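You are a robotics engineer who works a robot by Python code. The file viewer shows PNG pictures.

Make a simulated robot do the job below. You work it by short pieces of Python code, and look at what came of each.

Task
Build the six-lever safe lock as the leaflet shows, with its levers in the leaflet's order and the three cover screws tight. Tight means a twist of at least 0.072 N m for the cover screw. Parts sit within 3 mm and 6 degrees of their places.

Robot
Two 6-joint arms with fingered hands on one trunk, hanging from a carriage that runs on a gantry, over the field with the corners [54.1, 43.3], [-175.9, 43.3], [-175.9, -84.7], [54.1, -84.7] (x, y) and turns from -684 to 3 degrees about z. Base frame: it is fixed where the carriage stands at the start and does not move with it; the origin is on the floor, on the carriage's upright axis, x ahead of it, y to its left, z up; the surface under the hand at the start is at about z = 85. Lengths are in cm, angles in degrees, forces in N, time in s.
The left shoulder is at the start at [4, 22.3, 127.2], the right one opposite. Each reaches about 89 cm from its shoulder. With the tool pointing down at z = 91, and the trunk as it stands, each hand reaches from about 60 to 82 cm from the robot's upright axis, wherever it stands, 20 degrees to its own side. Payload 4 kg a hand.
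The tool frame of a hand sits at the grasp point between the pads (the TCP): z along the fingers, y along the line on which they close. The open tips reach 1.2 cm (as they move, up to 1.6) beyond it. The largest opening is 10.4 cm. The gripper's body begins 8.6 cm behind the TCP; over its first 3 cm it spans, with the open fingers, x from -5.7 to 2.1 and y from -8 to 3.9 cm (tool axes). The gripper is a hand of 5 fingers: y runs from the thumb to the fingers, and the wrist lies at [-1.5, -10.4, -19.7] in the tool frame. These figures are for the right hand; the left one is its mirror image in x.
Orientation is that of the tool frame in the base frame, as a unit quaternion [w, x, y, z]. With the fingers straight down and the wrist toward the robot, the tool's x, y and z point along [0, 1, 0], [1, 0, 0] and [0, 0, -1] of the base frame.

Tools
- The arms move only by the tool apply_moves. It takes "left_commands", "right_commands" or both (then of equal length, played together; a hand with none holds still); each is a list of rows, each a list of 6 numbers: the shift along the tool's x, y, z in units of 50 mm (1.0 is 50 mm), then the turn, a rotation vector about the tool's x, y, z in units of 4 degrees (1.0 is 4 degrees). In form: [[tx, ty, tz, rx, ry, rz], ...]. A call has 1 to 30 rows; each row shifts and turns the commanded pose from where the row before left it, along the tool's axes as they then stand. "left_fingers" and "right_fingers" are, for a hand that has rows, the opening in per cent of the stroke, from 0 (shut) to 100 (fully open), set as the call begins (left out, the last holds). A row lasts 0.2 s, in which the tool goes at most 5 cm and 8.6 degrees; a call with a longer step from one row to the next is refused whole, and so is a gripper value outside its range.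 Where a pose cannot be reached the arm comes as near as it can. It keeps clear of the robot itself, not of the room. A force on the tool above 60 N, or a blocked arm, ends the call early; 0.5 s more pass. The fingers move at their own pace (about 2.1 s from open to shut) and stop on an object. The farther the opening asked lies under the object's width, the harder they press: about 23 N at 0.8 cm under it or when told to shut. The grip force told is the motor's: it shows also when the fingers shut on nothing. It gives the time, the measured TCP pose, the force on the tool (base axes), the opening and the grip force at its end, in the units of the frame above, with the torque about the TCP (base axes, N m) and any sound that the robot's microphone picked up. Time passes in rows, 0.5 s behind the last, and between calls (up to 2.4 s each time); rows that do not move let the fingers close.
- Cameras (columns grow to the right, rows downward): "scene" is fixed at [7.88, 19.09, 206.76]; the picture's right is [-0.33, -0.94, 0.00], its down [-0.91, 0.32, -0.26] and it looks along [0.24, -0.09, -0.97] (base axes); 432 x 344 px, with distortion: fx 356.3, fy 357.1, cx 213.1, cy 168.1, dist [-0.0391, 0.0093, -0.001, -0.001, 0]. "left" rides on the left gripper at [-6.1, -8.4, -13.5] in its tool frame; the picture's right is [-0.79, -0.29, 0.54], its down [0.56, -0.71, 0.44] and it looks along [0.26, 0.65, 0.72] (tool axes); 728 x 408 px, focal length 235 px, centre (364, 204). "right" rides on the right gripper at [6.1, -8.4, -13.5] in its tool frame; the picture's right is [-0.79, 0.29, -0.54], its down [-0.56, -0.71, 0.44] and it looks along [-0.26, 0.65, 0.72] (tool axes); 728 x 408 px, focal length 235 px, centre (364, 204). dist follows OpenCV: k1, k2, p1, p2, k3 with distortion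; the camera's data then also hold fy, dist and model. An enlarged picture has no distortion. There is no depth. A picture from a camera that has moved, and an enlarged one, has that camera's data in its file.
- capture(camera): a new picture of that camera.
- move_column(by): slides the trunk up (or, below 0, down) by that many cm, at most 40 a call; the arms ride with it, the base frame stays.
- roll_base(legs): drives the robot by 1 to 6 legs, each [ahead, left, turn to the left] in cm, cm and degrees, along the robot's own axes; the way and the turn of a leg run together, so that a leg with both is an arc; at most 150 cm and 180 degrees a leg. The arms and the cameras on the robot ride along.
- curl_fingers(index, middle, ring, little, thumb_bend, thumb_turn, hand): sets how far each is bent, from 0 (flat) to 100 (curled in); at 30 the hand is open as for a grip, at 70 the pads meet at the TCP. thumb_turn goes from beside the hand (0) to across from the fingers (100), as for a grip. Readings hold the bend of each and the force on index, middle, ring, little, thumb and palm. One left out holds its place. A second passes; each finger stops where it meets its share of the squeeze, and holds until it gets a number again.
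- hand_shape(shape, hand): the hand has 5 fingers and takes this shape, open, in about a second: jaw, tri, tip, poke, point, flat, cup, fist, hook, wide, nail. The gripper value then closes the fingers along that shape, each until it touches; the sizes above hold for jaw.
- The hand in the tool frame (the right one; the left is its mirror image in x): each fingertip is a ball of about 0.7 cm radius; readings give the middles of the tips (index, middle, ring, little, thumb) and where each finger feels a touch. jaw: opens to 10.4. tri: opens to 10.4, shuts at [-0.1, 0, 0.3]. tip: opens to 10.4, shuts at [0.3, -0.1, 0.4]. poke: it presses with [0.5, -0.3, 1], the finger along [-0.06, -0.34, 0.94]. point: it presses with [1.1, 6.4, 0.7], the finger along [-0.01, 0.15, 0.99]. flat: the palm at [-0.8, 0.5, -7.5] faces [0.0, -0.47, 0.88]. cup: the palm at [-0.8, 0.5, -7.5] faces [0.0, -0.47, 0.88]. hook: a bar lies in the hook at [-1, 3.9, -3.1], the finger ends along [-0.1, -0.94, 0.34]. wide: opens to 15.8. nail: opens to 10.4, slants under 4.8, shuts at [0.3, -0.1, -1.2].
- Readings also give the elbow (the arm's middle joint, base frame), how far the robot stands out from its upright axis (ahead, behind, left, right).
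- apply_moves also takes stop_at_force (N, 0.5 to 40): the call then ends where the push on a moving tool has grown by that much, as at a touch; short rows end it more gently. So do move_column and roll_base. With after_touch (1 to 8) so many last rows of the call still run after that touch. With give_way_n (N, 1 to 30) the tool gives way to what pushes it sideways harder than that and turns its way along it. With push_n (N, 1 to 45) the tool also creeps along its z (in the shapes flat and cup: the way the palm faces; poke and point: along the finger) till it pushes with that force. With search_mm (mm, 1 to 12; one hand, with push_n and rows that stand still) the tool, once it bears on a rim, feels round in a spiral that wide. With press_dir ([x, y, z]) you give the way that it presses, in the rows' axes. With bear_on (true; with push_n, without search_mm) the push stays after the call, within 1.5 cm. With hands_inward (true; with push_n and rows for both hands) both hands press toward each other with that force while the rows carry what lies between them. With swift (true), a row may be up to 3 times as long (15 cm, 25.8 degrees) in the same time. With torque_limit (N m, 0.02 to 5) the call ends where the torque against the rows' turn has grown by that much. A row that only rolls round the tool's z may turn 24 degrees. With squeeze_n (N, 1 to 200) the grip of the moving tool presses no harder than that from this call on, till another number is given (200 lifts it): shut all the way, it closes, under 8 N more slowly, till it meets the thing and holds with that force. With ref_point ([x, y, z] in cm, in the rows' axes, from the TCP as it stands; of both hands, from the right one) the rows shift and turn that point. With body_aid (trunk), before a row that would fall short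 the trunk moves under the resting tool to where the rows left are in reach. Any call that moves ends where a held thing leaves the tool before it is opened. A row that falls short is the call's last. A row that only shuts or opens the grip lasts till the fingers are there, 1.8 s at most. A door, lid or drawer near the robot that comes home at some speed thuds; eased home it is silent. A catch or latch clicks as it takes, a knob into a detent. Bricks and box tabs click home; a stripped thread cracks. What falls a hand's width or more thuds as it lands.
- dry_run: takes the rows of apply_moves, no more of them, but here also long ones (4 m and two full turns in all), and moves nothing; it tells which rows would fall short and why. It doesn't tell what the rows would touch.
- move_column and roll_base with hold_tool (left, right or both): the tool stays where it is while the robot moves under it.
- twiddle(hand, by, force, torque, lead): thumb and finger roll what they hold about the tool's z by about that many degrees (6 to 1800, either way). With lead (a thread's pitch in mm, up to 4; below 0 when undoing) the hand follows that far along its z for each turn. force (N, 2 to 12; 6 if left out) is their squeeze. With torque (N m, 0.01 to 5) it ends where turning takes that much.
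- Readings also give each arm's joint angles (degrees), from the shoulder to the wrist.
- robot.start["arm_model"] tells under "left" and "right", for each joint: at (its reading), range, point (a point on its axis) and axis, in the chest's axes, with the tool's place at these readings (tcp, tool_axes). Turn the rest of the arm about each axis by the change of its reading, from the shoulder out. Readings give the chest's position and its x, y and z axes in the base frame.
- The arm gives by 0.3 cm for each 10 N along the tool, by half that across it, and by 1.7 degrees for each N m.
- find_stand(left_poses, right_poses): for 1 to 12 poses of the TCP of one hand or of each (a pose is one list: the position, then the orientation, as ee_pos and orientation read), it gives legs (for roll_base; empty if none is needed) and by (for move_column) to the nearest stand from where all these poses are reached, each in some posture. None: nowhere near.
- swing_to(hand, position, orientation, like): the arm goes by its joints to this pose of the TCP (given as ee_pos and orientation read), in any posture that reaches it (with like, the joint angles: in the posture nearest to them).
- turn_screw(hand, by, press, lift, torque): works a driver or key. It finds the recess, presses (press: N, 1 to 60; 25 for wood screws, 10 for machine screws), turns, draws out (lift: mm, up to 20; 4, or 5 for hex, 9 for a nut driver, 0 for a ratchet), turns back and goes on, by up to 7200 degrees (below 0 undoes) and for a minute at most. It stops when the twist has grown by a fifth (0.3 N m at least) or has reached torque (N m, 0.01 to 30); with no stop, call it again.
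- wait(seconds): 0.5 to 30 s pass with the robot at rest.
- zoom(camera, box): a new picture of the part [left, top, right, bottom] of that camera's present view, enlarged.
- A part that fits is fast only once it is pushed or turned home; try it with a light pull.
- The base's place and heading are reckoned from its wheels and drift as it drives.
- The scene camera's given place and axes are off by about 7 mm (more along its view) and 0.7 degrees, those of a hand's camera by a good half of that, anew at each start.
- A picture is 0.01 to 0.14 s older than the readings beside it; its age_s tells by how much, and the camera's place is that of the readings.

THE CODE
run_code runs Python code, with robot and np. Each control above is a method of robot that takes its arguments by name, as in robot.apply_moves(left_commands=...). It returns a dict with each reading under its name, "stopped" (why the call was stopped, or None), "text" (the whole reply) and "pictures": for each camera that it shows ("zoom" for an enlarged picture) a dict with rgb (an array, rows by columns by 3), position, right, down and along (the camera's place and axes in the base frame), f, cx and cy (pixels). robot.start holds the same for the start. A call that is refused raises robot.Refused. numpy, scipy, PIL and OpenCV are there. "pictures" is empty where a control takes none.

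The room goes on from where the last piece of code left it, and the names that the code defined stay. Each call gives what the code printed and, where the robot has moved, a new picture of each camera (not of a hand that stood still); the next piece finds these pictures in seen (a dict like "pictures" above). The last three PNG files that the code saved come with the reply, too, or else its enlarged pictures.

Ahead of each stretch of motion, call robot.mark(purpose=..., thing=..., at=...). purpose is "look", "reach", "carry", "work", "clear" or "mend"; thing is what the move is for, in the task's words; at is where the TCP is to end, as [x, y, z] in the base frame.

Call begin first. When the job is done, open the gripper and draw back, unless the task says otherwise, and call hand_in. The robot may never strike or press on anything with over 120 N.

Request:
begin()

```text
The code runs in /workdir/runs/start0.
clock: 0.0
left_ee_pos: [42.11, 34.05, 112.07]
left_orientation: [0.0, 0.708, 0.706, 0.0]
left_ft_force: [0.6, -0.3, 1.0]
left_wrist_torque: [0.01, 0.0, 0.01]
left_opening: 10.37
left_grip_force: 0.0
left_shape: jaw
left_bend: [30.0, 30.0, 30.0, 30.0, 30.0, 98.0]
left_finger forces: [0.1, 0.0, 0.0, 0.0, 0.0, 0.0]
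left_fingertips: [[-1.07, 5.82, 0.35], [0.93, 5.9, 0.46], [3.17, 5.88, 0.07], [5.56, 5.46, -1.79], [0.01, -5.92, 0.2]]
left_joint angles: [24.0, 71.1, 0.0, 124.1, -112.8, 89.4, -148.0]
left_elbow: [11.32, 54.9, 118.38]
right_ee_pos: [62.27, 3.81, 128.39]
right_orientation: [-0.001, 0.707, 0.707, 0.0]
right_ft_force: [-0.3, -0.9, 0.0]
right_wrist_torque: [0.0, -0.01, 0.02]
right_opening: 10.36
right_grip_force: 0.0
right_shape: jaw
right_bend: [30.0, 30.0, 30.0, 30.0, 30.0, 98.0]
right_finger forces: [0.0, 0.1, 0.0, 0.0, 0.0, 0.0]
right_fingertips: [[1.01, 5.8, 0.31], [-0.96, 5.89, 0.4], [-3.07, 5.89, 0.0], [-5.48, 5.53, -1.79], [-0.04, -5.86, 0.21]]
right_joint angles: [77.2, -23.5, 0.0, 72.9, 160.7, 114.3, -172.5]
right_elbow: [35.44, -8.62, 123.31]
trunk travel left (down, up): [-44.5, 35.5]
robot x, y, heading: [0.25, -0.18, -0.2]
stands out: [69.9, 9.4, 62.7, 29.6]
chest position: [-0.02, -0.07, 127.17]
chest axes: [[1.0, 0.0, 0.0], [0.0, 1.0, 0.0], [0.0, 0.0, 1.0]]
at 0 s; pictures: scene, right, left
```

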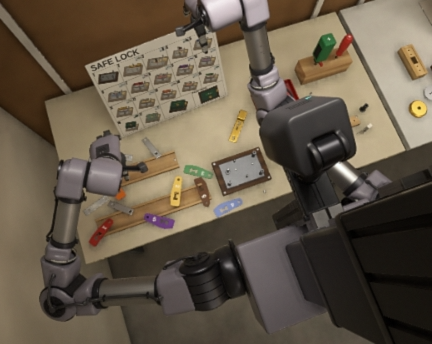

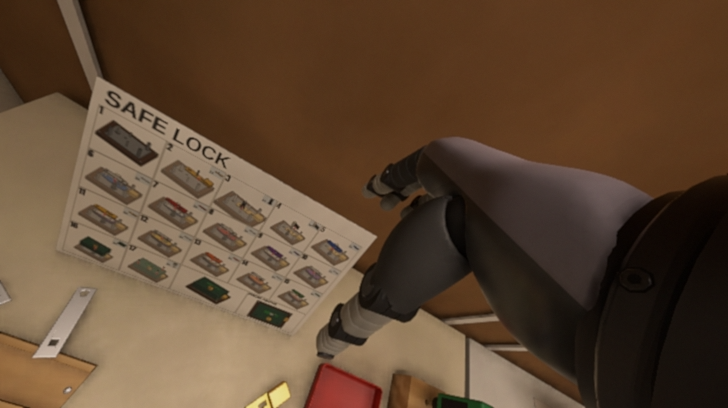

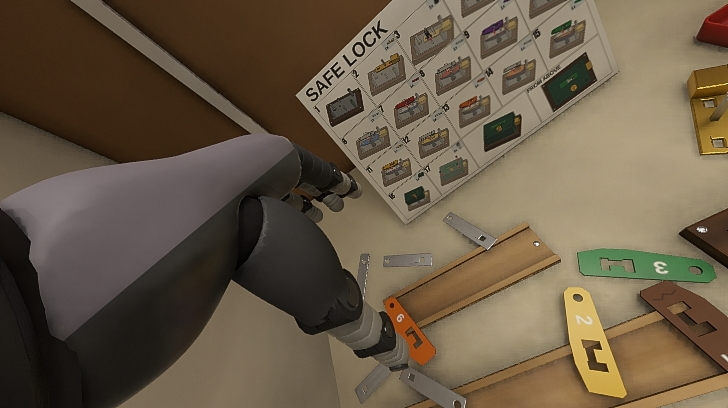

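```python
from PIL import Image
import os
print(os.getcwd())
print(robot.start.keys())
for k,v in robot.start['pictures'].items():
    print(k, {a:(b if a!='rgb' else b.shape) for a,b in v.items()})
print(robot.start['arm_model'])
z=robot.zoom(camera='scene', box=[80,20,230,140])
print(z['text'])
print({a:(b if a!='rgb' else b.shape) for a,b in z['pictures']['zoom'].items()})
```

```text
/workdir/runs/start0
dict_keys(['stopped', 'text', 'clock', 'left_ee_pos', 'left_orientation', 'left_ft_force', 'left_wrist_torque', 'left_opening', 'left_grip_force', 'left_shape', 'left_bend', 'left_finger forces', 'left_fingertips', 'left_joint angles', 'left_elbow', 'right_ee_pos', 'right_orientation', 'right_ft_force', 'right_wrist_torque', 'right_opening', 'right_grip_force', 'right_shape', 'right_bend', 'right_finger forces', 'right_fingertips', 'right_joint angles', 'right_elbow', 'trunk travel left (down, up)', 'robot x, y, heading', 'stands out', 'chest position', 'chest axes', 'pictures', 'arm_model'])
scene {'position': array([  7.88,  19.09, 206.76]), 'right': array([-0.3337, -0.9427,  0.    ]), 'down': array([-0.9112,  0.3226, -0.2563]), 'along': array([ 0.2416, -0.0856, -0.9666]), 'f': 356.3, 'cx': 213.1, 'cy': 168.1, 'fy': 357.1, 'dist': array([-0.0391,  0.0093, -0.001 , -0.001 ,  0.    ]), 'model': 'radial', 'age_s': 0.095, 'rgb': (344, 432, 3)}
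right {'position': array([ 53.9 ,  10.05, 142.14]), 'right': array([ 0.2886, -0.7909,  0.5396]), 'down': array([-0.7067, -0.5562, -0.4373]), 'along': array([ 0.646 , -0.255 , -0.7194]), 'f': 235.3, 'cx': 364.0, 'cy': 204.0, 'age_s': 0.108, 'rgb': (408, 728, 3)}
left {'position': array([ 33.68,  27.93, 125.52]), 'right': array([-0.2898, -0.7885, -0.5425]), 'down': array([-0.7054,  0.559 , -0.4358]), 'along': array([ 0.6469,  0.2564, -0.7182]), 'f': 235.3, 'cx': 364.0, 'cy': 204.0, 'age_s': 0.115, 'rgb': (408, 728, 3)}
{'left': {'at': [23.96, 71.11, 0.0, 124.12, -112.81, 89.43, -147.98], 'range': [[-66.0, 170.0], [-23.0, 147.0], [0.0, 0.0], [2.0, 144.0], [-164.0, 164.0], [-115.0, 115.0], [-172.0, 172.0]], 'point': [[4.0, 15.23, 0.0], [4.0, 22.3, 0.0], [5.36, 32.07, -3.05], [11.29, 54.86, -8.95], [19.92, 51.98, -4.04], [31.61, 35.53, 4.51], [34.92, 35.53, 0.12]], 'axis': [[0.0, -1.0, 0.0], [0.9138, 0.0, 0.4061], [0.0, 0.0, 0.0], [0.3842, -0.3238, -0.8646], [-0.6828, 0.5307, -0.5021], [0.424, 0.8475, 0.3193], [-0.6018, 0.0001, 0.7987]], 'slides': [False, False, False, False, False, False, False], 'tcp': [42.05, 34.03, -15.22], 'tool_axes': [[0.0006, 1.0, 0.0003], [1.0, -0.0006, 0.0], [0.0, 0.0003, -1.0]]}, 'right': {'at': [77.18, -23.49, 0.0, 72.89, 160.65, 114.29, -172.46], 'range': [[-66.0, 170.0], [-23.0, 147.0], [0.0, 0.0], [2.0, 144.0], [-164.0, 164.0], [-115.0, 115.0], [-172.0, 172.0]], 'point': [[4.0, -15.24, 0.0], [4.0, -22.3, 0.0], [13.23, -18.18, -2.1], [35.45, -8.58, -4.05], [42.53, -6.27, 3.11], [51.85, 2.4, 20.95], [55.16, 2.41, 16.55]], 'axis': [[0.0, -1.0, 0.0], [-0.2219, 0.0, -0.9751], [0.0, 0.0, 0.0], [0.3887, -0.9171, -0.0885], [0.4752, 0.1173, 0.872], [-0.1052, 0.9915, -0.076], [0.6007, 0.0024, -0.7995]], 'slides': [False, False, False, False, False, False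, False], 'tcp': [62.27, 3.96, 1.21], 'tool_axes': [[-0.0002, 1.0, 0.0029], [1.0, 0.0002, -0.0014], [-0.0014, 0.0029, -1.0]]}}
2.83 times; it has an f, cx and cy of its own
{'position': array([  7.88,  19.09, 206.76]), 'right': array([-0.3337, -0.9427,  0.    ]), 'down': array([-0.9112,  0.3226, -0.2563]), 'along': array([ 0.2416, -0.0856, -0.9666]), 'f': 1010.0, 'cx': 382.1, 'cy': 422.5, 'age_s': 0.095, 'rgb': (343, 432, 3)}
at 0 s; pictures: 002_zoom.png
```

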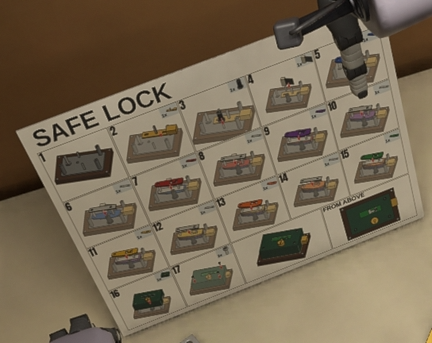

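```python
import cv2
def Z(cam, box, name=None, scale=1):
    z=robot.zoom(camera=cam, box=box)
    p=z['pictures']['zoom']
    if name:
        im=Image.fromarray(p['rgb'])
        if scale!=1: im=im.resize((int(im.width*scale),int(im.height*scale)),Image.LANCZOS)
        im.save(name)
    return p
p=Z('right',[80,90,240,180],'a.png',1.6)
p=Z('right',[60,150,220,240],'b.png',1.6)
p=Z('right',[190,180,350,270],'c.png',1.6)
print(p['rgb'].shape,p['f'])
```

```text
(408, 728, 3) 1066.5
at 0 s; pictures: a.png, b.png, c.png
```

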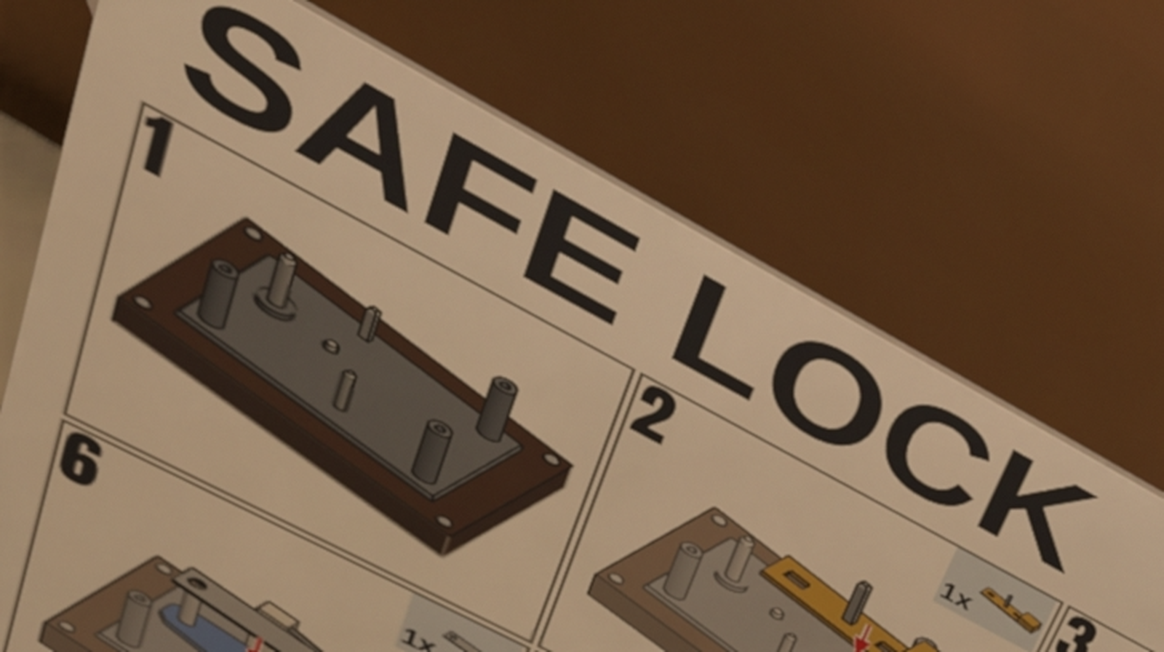

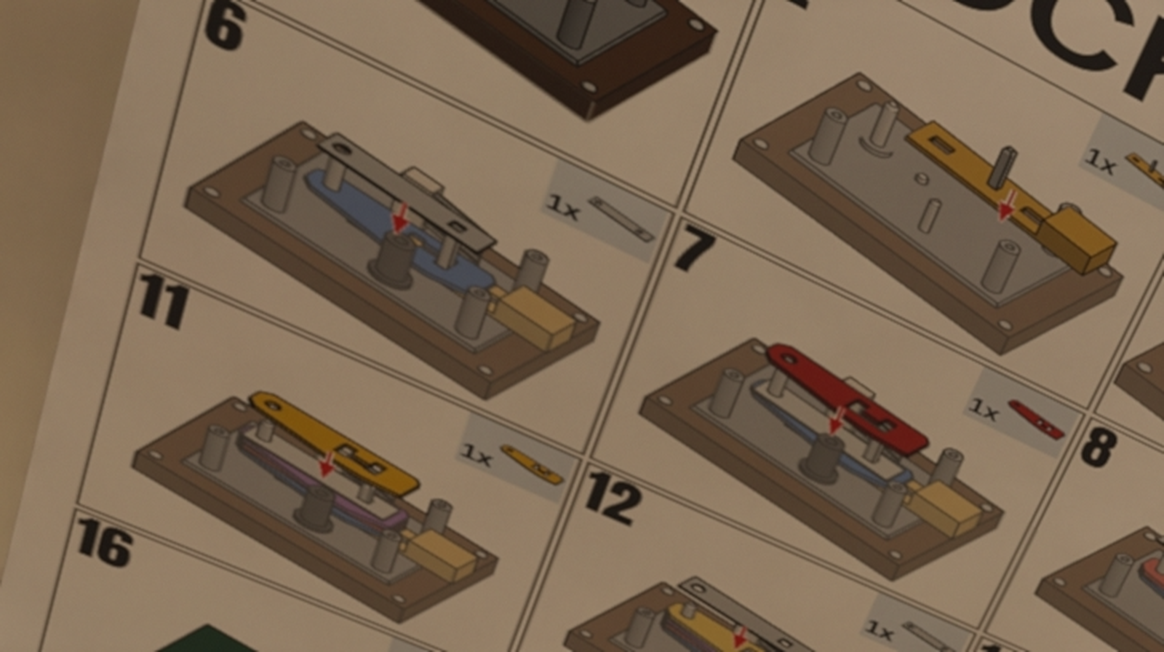

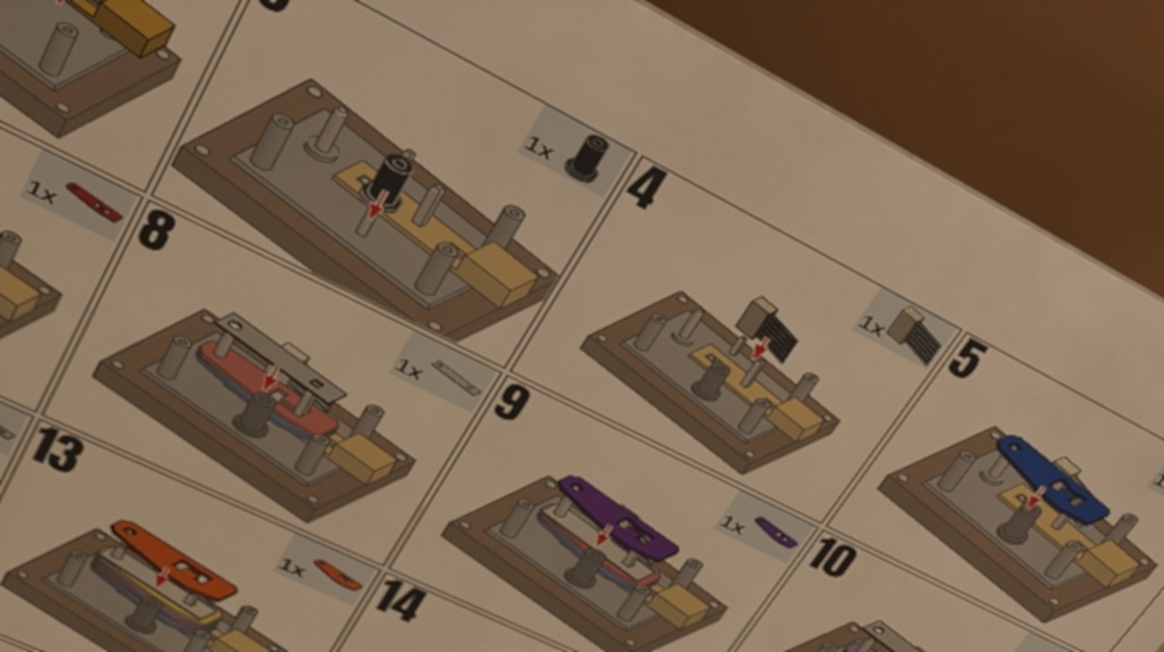

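```python
p=Z('left',[320,40,440,125],'a.png',1.6)
p=Z('left',[400,0,520,85],'b.png',1.6)
p=Z('left',[470,0,590,85],'c.png',1.6)
print(p['rgb'].shape,p['f'])
```

```text
(408, 728, 3) 1129.2
at 0 s; pictures: a.png, b.png, c.png
```

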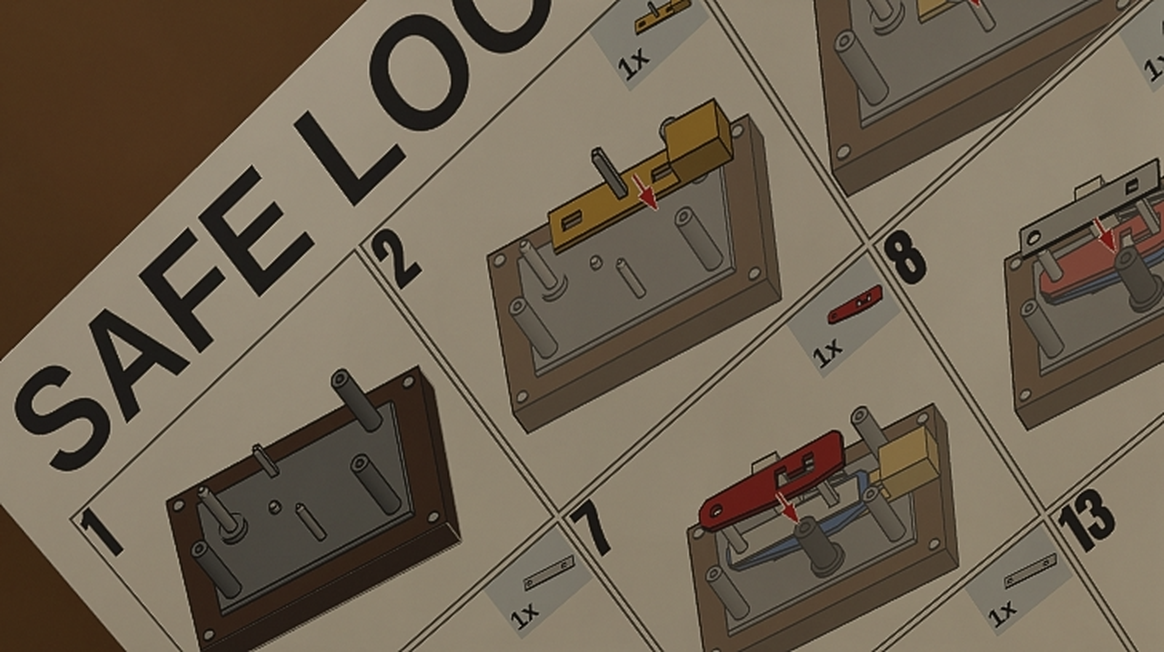

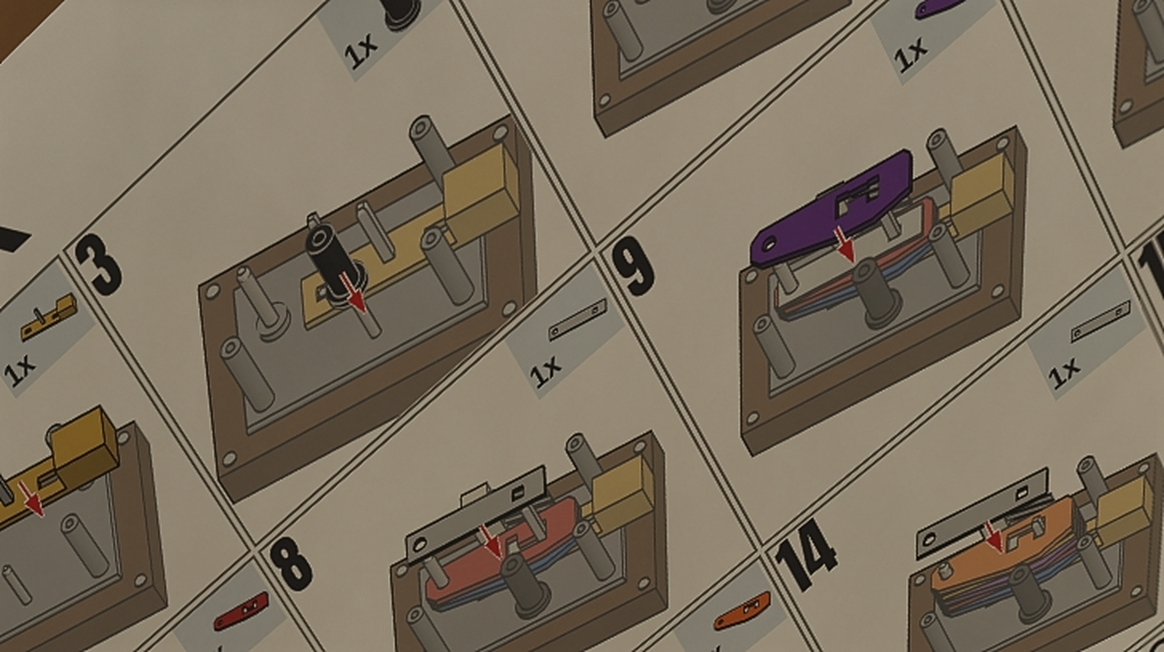

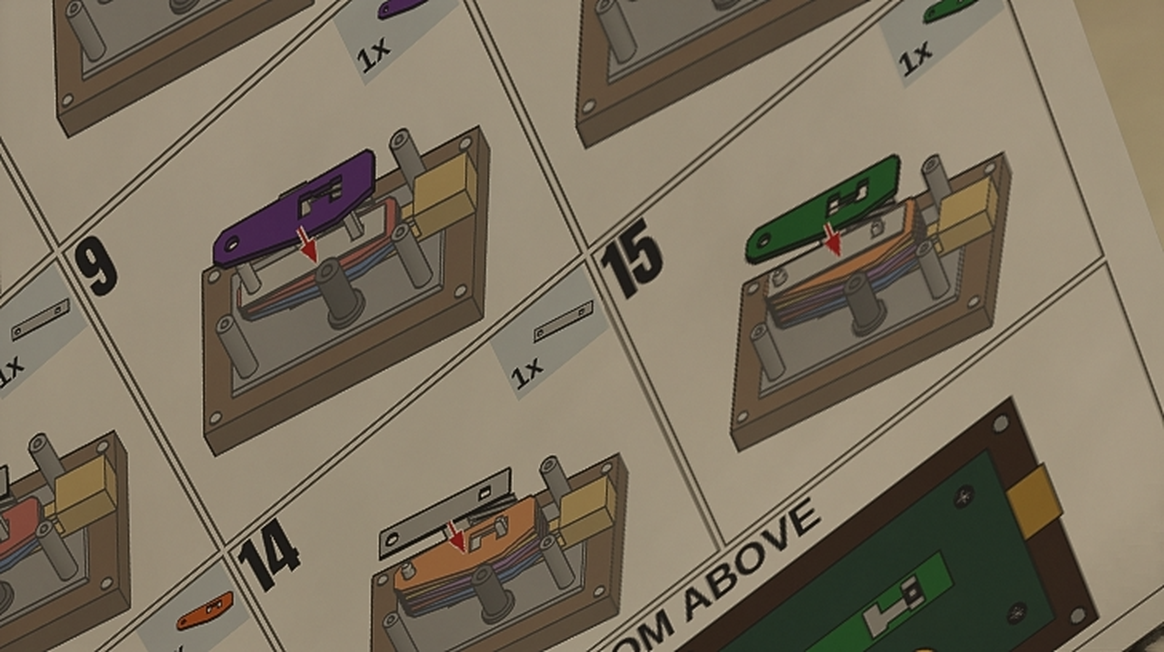

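```python
p=Z('left',[385,140,505,215],'a.png',1.6)
p=Z('left',[465,85,585,160],'b.png',1.6)
p=Z('left',[510,40,630,115],'c.png',1.6)
```

```text
at 0 s; pictures: a.png, b.png, c.png
```

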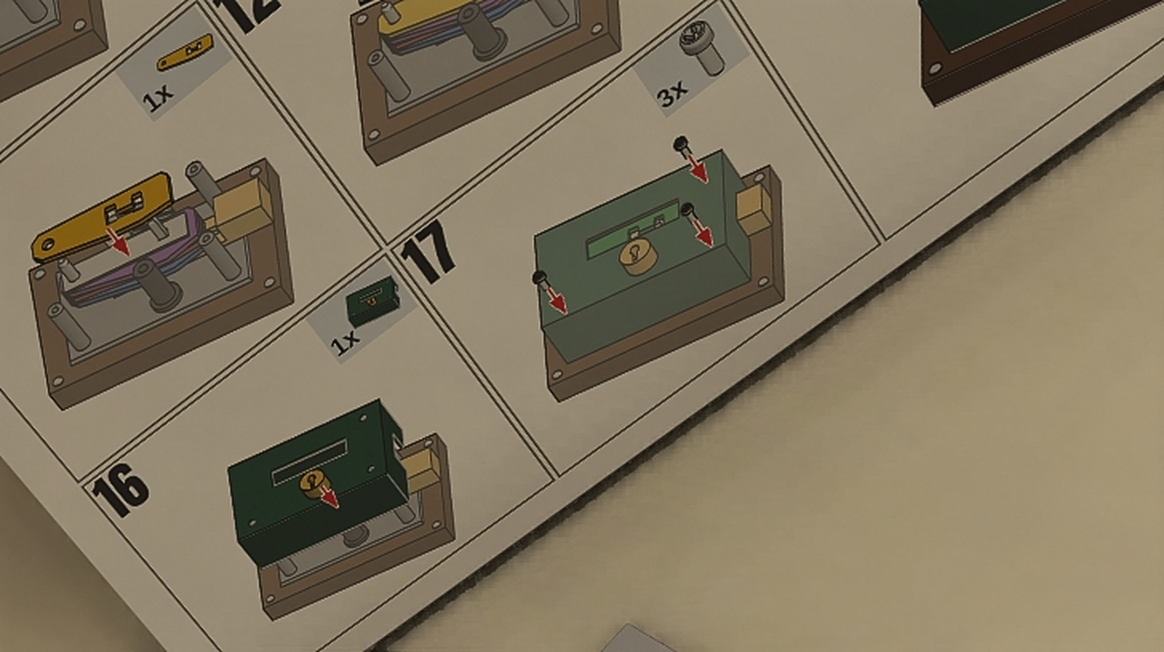

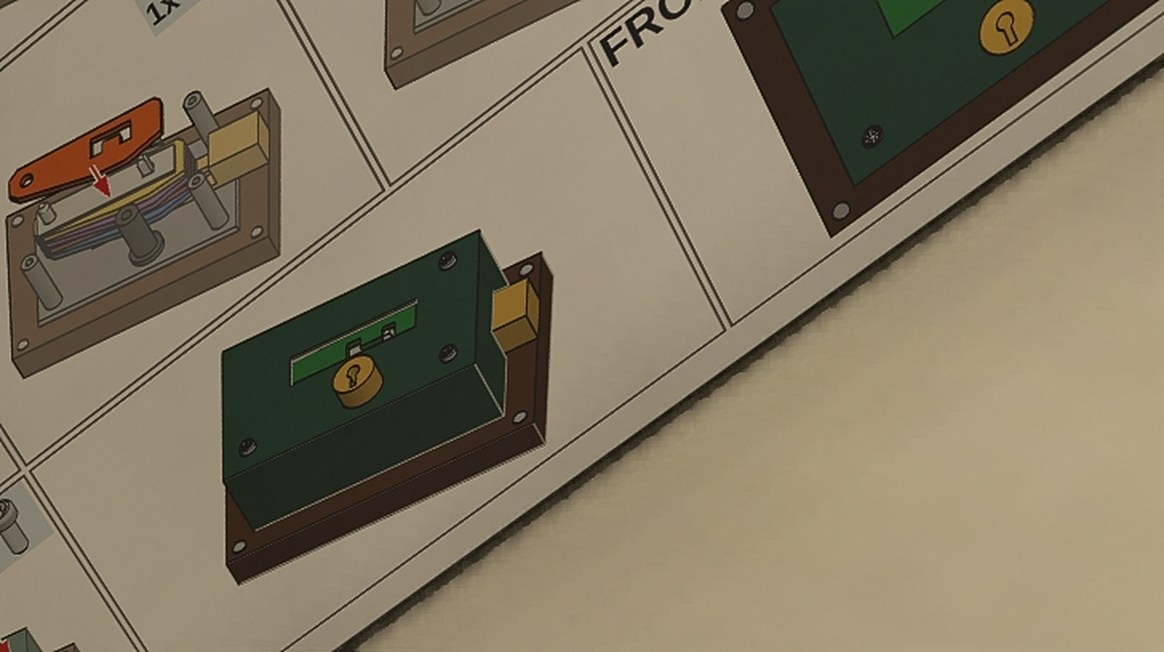

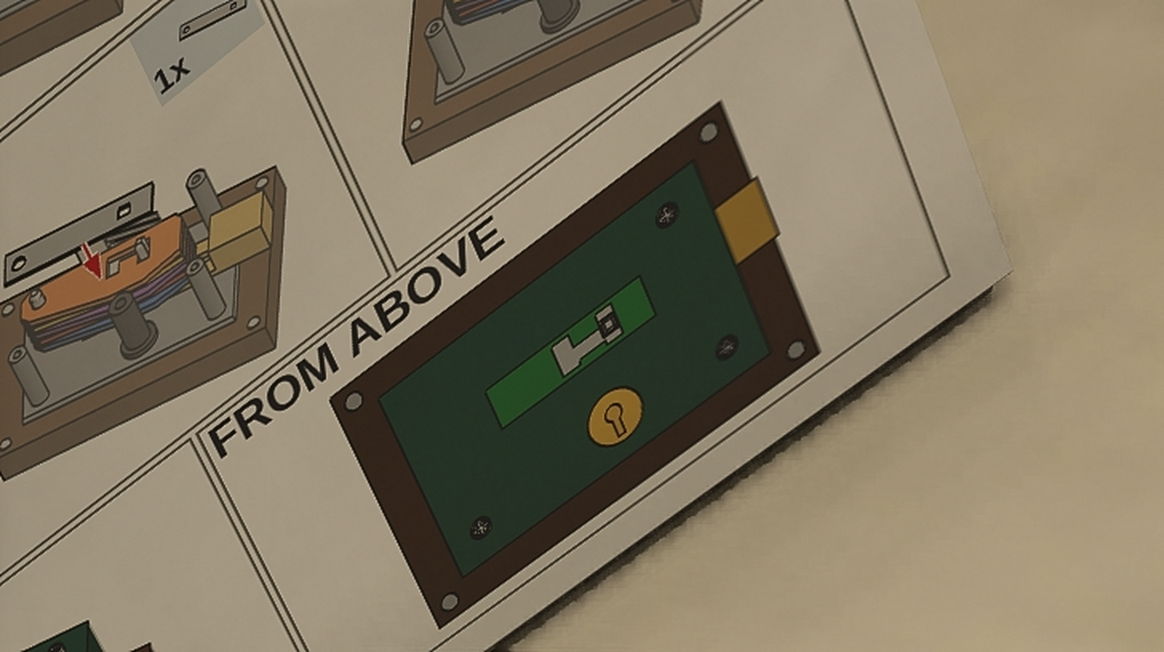

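```python
p=Z('scene',[75,165,175,255],'a.png',2.4)
p=Z('scene',[140,125,240,225],'b.png',2.4)
p=Z('scene',[200,130,290,215],'c.png',2.4)
```

```text
at 0 s; pictures: a.png, b.png, c.png
```

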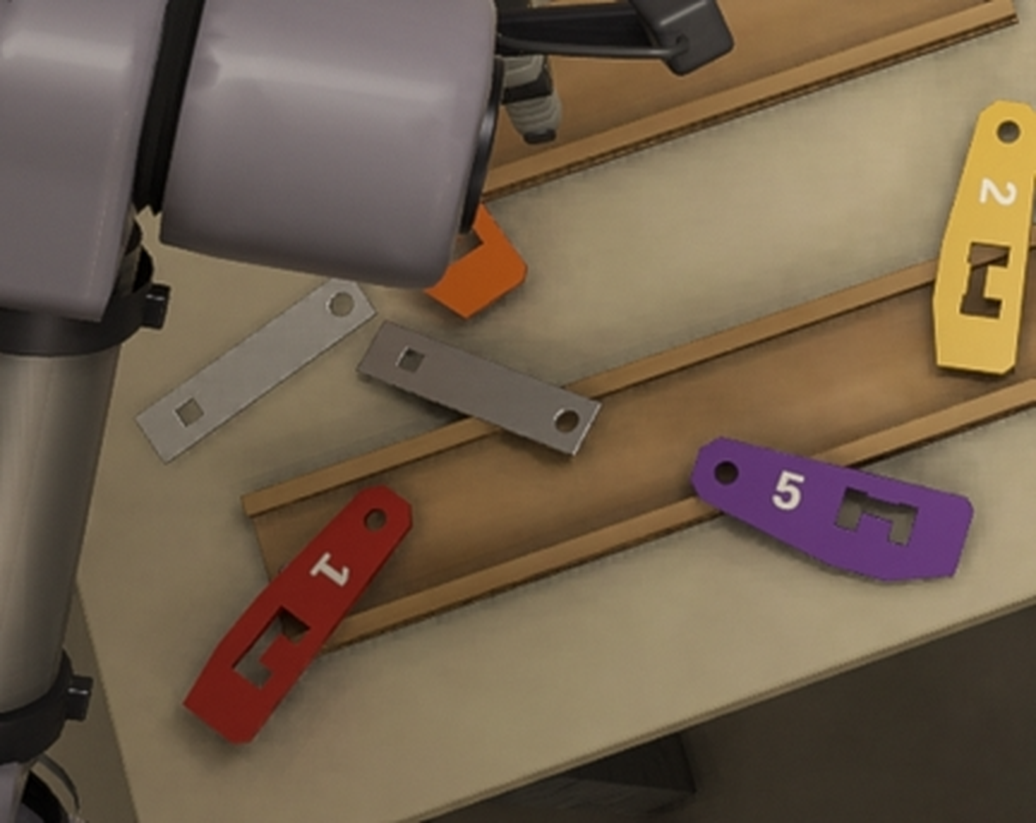

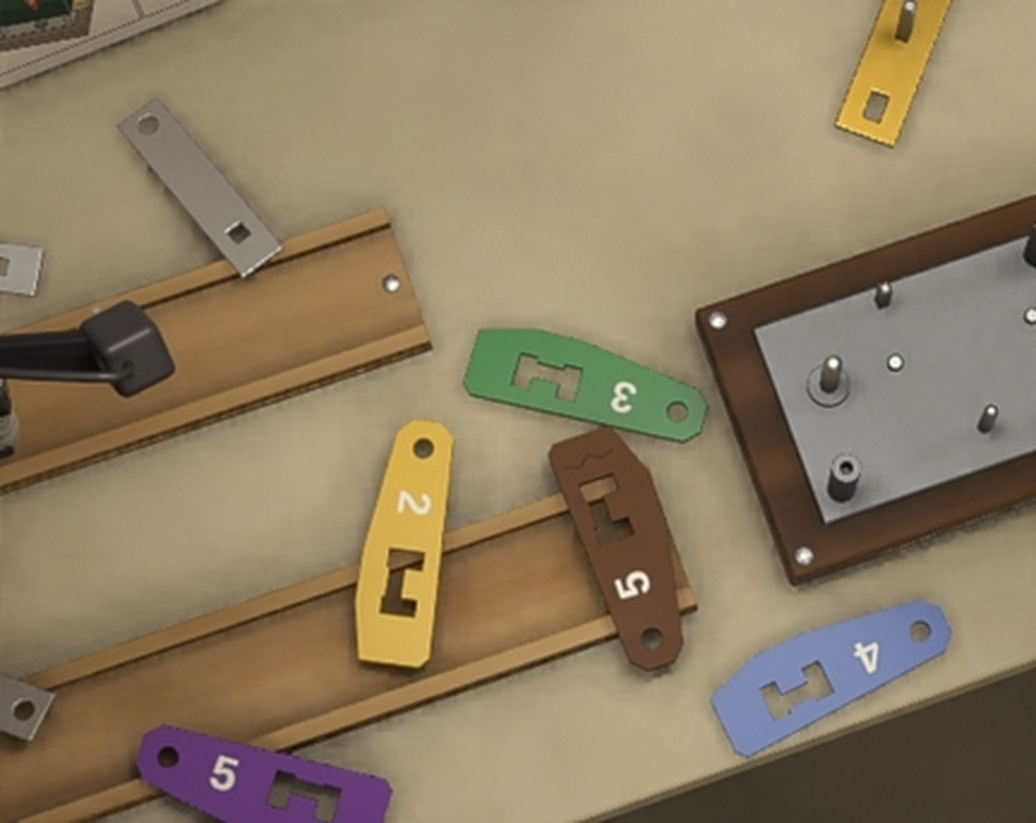

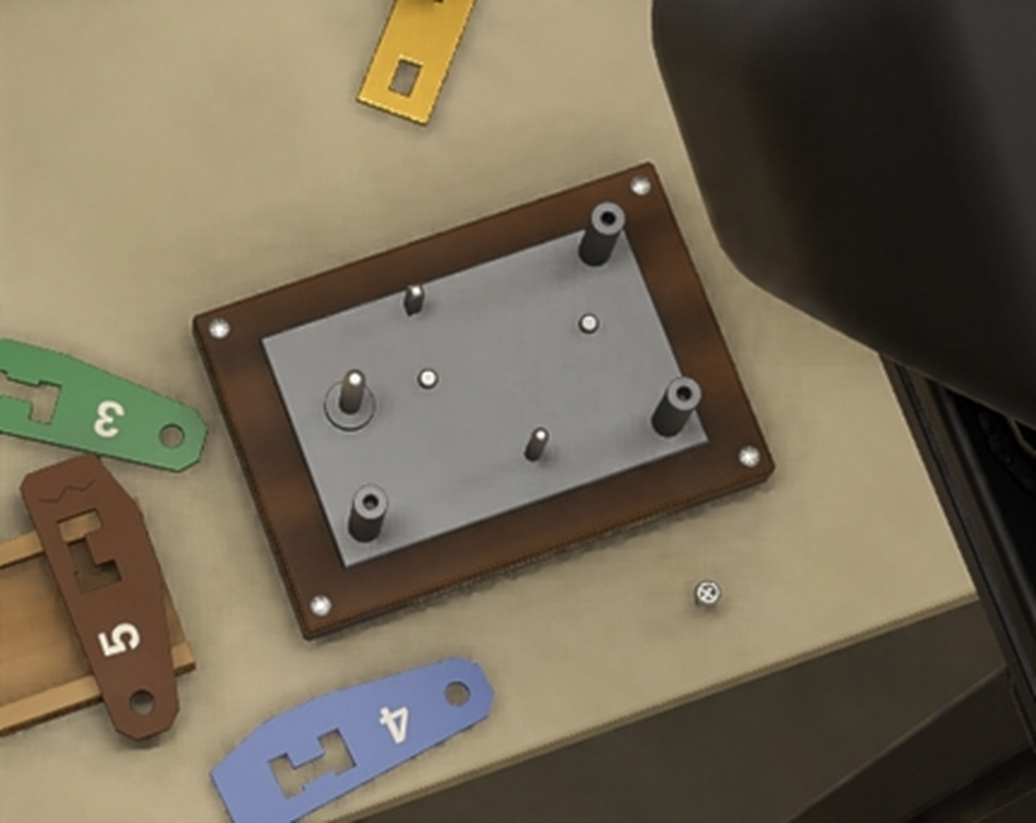

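```python
p=Z('scene',[270,20,370,110],'a.png',2.4)
p=Z('scene',[320,70,432,170],'b.png',2.4)
p=Z('right',[240,330,480,408],'c.png',1.6)
```

```text
at 0 s; pictures: a.png, b.png, c.png
```

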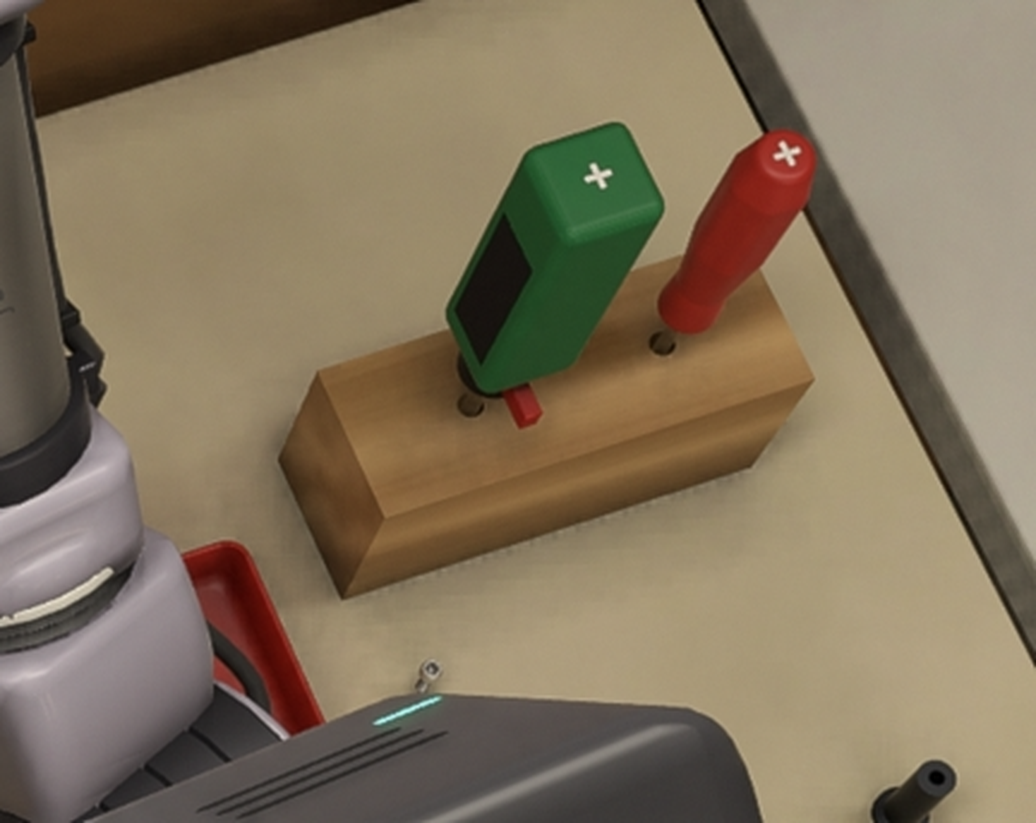

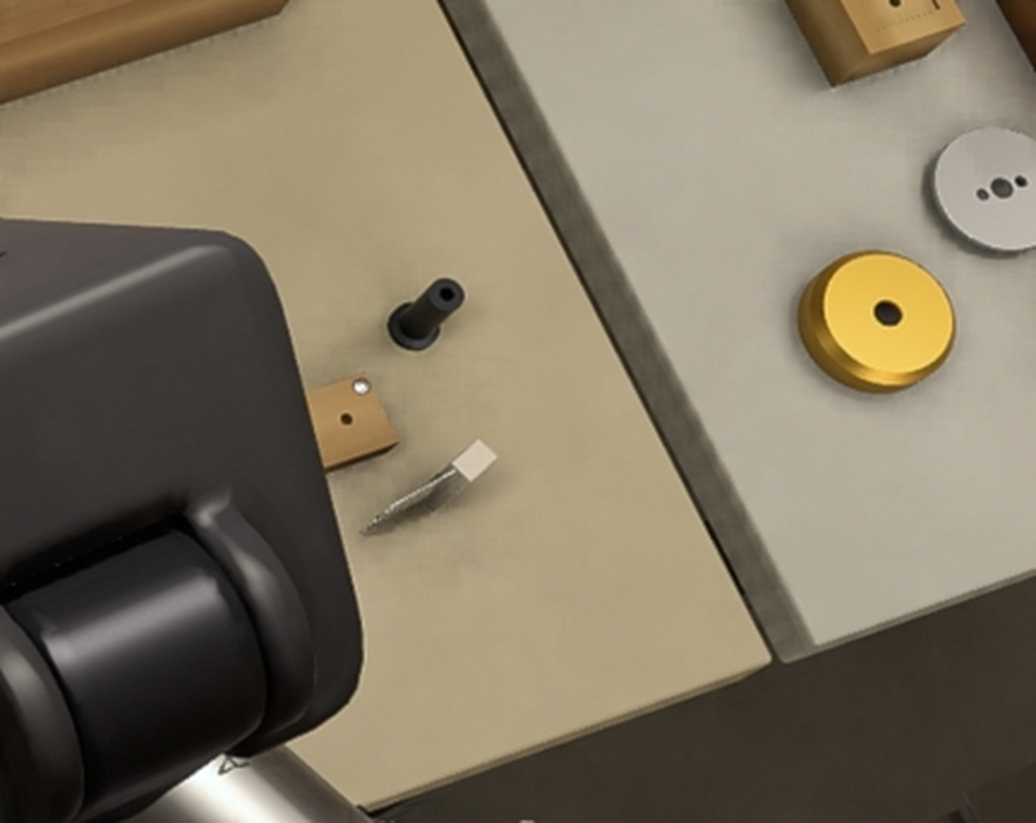

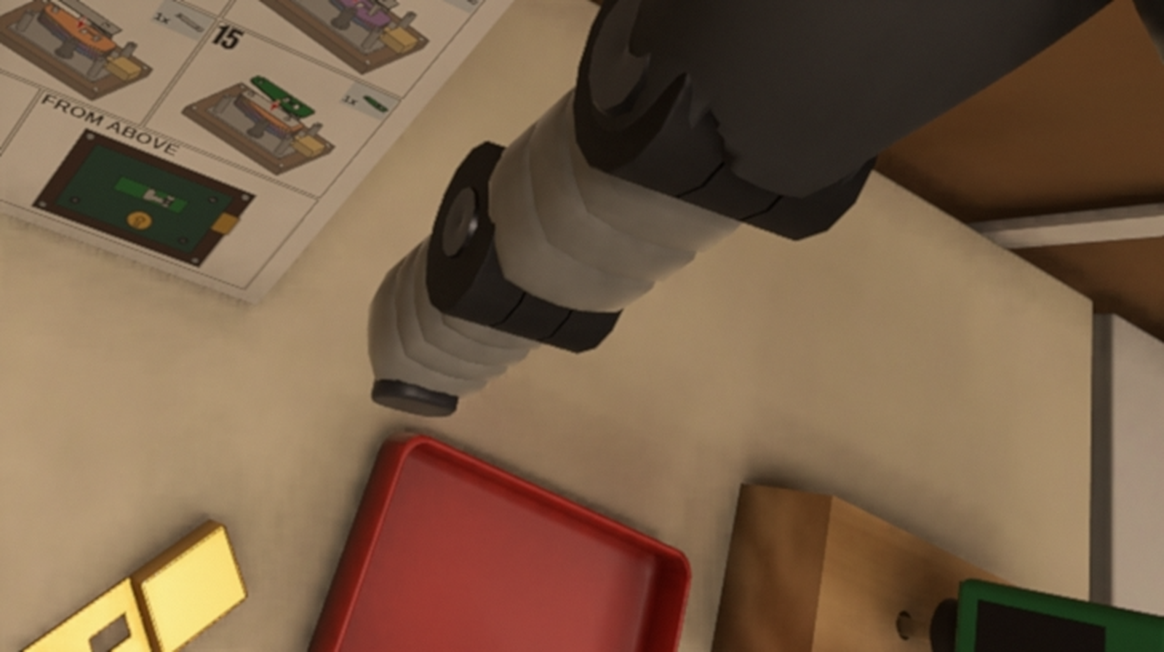

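```python
p=Z('left',[330,240,510,408],'a.png',1.6)
p=Z('left',[420,190,600,300],'b.png',1.6)
p=Z('left',[540,200,728,408],'c.png',1.6)
```

```text
at 0 s; pictures: a.png, b.png, c.png
```

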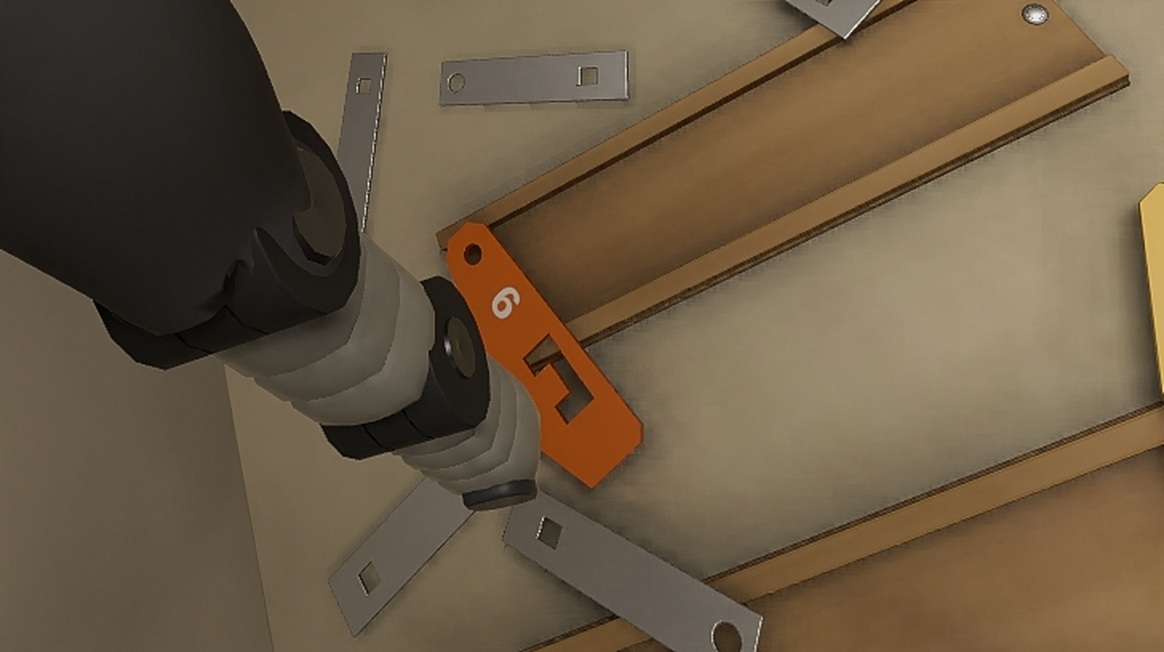

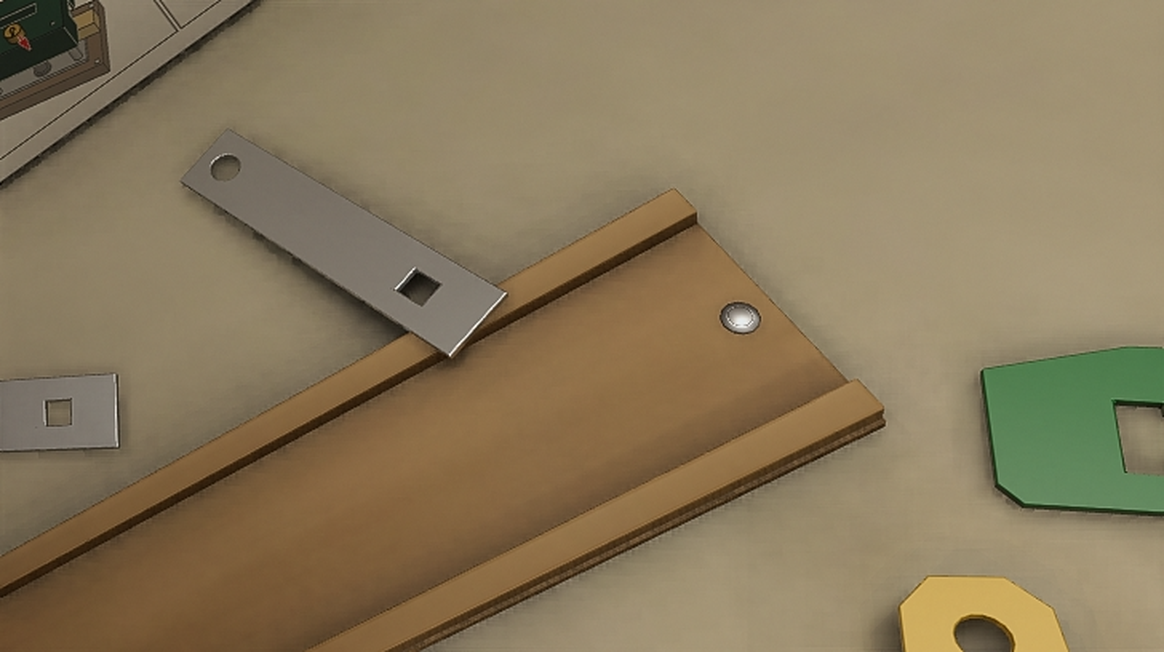

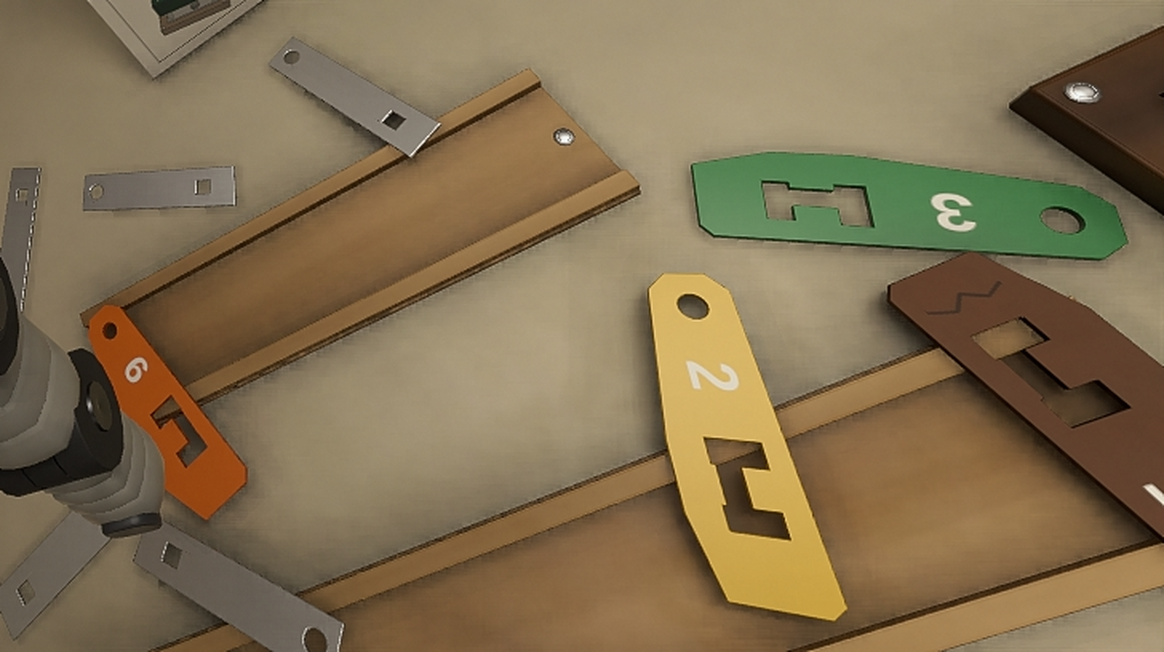

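```python
lib = r'''
import numpy as np, cv2
from PIL import Image, ImageDraw
from scipy.spatial.transform import Rotation as Rot
from scipy.optimize import least_squares
np.set_printoptions(precision=3, suppress=True, linewidth=160)
def q2R(q): return Rot.from_quat([q[1],q[2],q[3],q[0]]).as_matrix()
def R2q(R):
    q=Rot.from_matrix(R).as_quat(); return [float(q[3]),float(q[0]),float(q[1]),float(q[2])]
def Rz(a): return Rot.from_euler('z',a,degrees=True).as_matrix()
def Rx(a): return Rot.from_euler('x',a,degrees=True).as_matrix()
def Ry(a): return Rot.from_euler('y',a,degrees=True).as_matrix()
R0=np.array([[0,1,0],[1,0,0],[0,0,-1.]]).T
def Rdown(yaw): return Rz(yaw)@R0
def camR(p):
    M=np.array([p['right'],p['down'],p['along']],float).T
    u,s,vt=np.linalg.svd(M); return u@vt
def proj(p,X):
    X=np.atleast_2d(np.asarray(X,float)); c=(X-p['position'])@camR(p)
    x=c[:,0]/c[:,2]; y=c[:,1]/c[:,2]
    if 'dist' in p:
        k1,k2,p1,p2,k3=p['dist']; r2=x*x+y*y; g=1+k1*r2+k2*r2*r2+k3*r2**3
        x,y=x*g+2*p1*x*y+p2*(r2+2*x*x), y*g+p1*(r2+2*y*y)+2*p2*x*y
    return np.stack([p['f']*x+p['cx'],p.get('fy',p['f'])*y+p['cy']],1)
def ray(p,uv):
    uv=np.atleast_2d(np.asarray(uv,float))
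    if 'dist' in p:
        K=np.array([[p['f'],0,p['cx']],[0,p.get('fy',p['f']),p['cy']],[0,0,1]])
        n=cv2.undistortPoints(uv.reshape(-1,1,2),K,np.array(p['dist'])).reshape(-1,2)
    else: n=np.stack([(uv[:,0]-p['cx'])/p['f'],(uv[:,1]-p['cy'])/p.get('fy',p['f'])],1)
    d=np.c_[n,np.ones(len(n))]@camR(p).T
    return d/np.linalg.norm(d,axis=1,keepdims=True)
def onz(p,uv,z):
    d=ray(p,uv); t=(z-p['position'][2])/d[:,2]; return p['position']+d*t[:,None]
def tri(obs):
    A=np.zeros((3,3)); b=np.zeros(3)
    for p,uv in obs:
        d=ray(p,uv)[0]; M=np.eye(3)-np.outer(d,d); A+=M; b+=M@p['position']
    X=np.linalg.solve(A,b)
    return X,[float(np.linalg.norm(np.cross(X-p['position'],ray(p,uv)[0]))) for p,uv in obs]
def ortho(ps,xr,yr,z,ppc):
    # picture: up = +x, right = -y
    if isinstance(ps,dict): ps=[ps]
    H=int(round((xr[1]-xr[0])*ppc)); W=int(round((yr[1]-yr[0])*ppc))
    v,u=np.mgrid[0:H,0:W]
    X=np.stack([xr[1]-(v+.5)/ppc, yr[1]-(u+.5)/ppc, np.full(u.shape,z,float)],-1).reshape(-1,3)
    out=np.zeros((H,W,3),np.uint8)
    for p in ps:
        uv=(proj(p,X)-0.5).reshape(H,W,2).astype(np.float32)
        front=((X-p['position'])@camR(p)[:,2]>0).reshape(H,W)
        h,w=p['rgb'].shape[:2]
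        m=front&(uv[...,0]>=1)&(uv[...,0]<=w-2)&(uv[...,1]>=1)&(uv[...,1]<=h-2)
        im=cv2.remap(np.ascontiguousarray(p['rgb']),uv[...,0],uv[...,1],cv2.INTER_CUBIC)
        out[m]=im[m]
    return out
def grid(img,xr,yr,ppc,step=5,lines=True):
    im=Image.fromarray(img).convert('RGB'); d=ImageDraw.Draw(im,'RGBA')
    for x in np.arange(np.ceil(xr[0]/step)*step,xr[1],step):
        v=(xr[1]-x)*ppc
        d.line([(0,v),(im.width if lines else 12,v)],fill=(0,255,255,70 if lines else 255)); d.text((2,v+1),'%g'%x,fill=(0,255,255,255))
    for y in np.arange(np.ceil(yr[0]/step)*step,yr[1],step):
        u=(yr[1]-y)*ppc
        d.line([(u,0),(u,im.height if lines else 12)],fill=(0,255,255,70 if lines else 255)); d.text((u+2,2),'%g'%y,fill=(0,255,255,255))
    return im
'''
open('lib.py','w').write(lib)
exec(lib)
def tiles(cam,box,n):
    W,H=(432,344) if cam=='scene' else (728,408)
    w,h=W/n,H/n
    out=[]
    for x in np.arange(box[0],box[2],w*0.9):
        for y in np.arange(box[1],box[3],h*0.9):
            x0=min(x,W-w); y0=min(y,H-h)
            out.append(robot.zoom(camera=cam,box=[float(x0),float(y0),float(x0+w),float(y0+h)])['pictures']['zoom'])
    return out
S0=tiles('scene',[40,20,400,260],5)
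print(len(S0))
xr=(10,70); yr=(-45,60)
grid(ortho(S0,xr,yr,85,14),xr,yr,14).save('a.png')
```

```text
20
at 0 s; pictures: a.png
```

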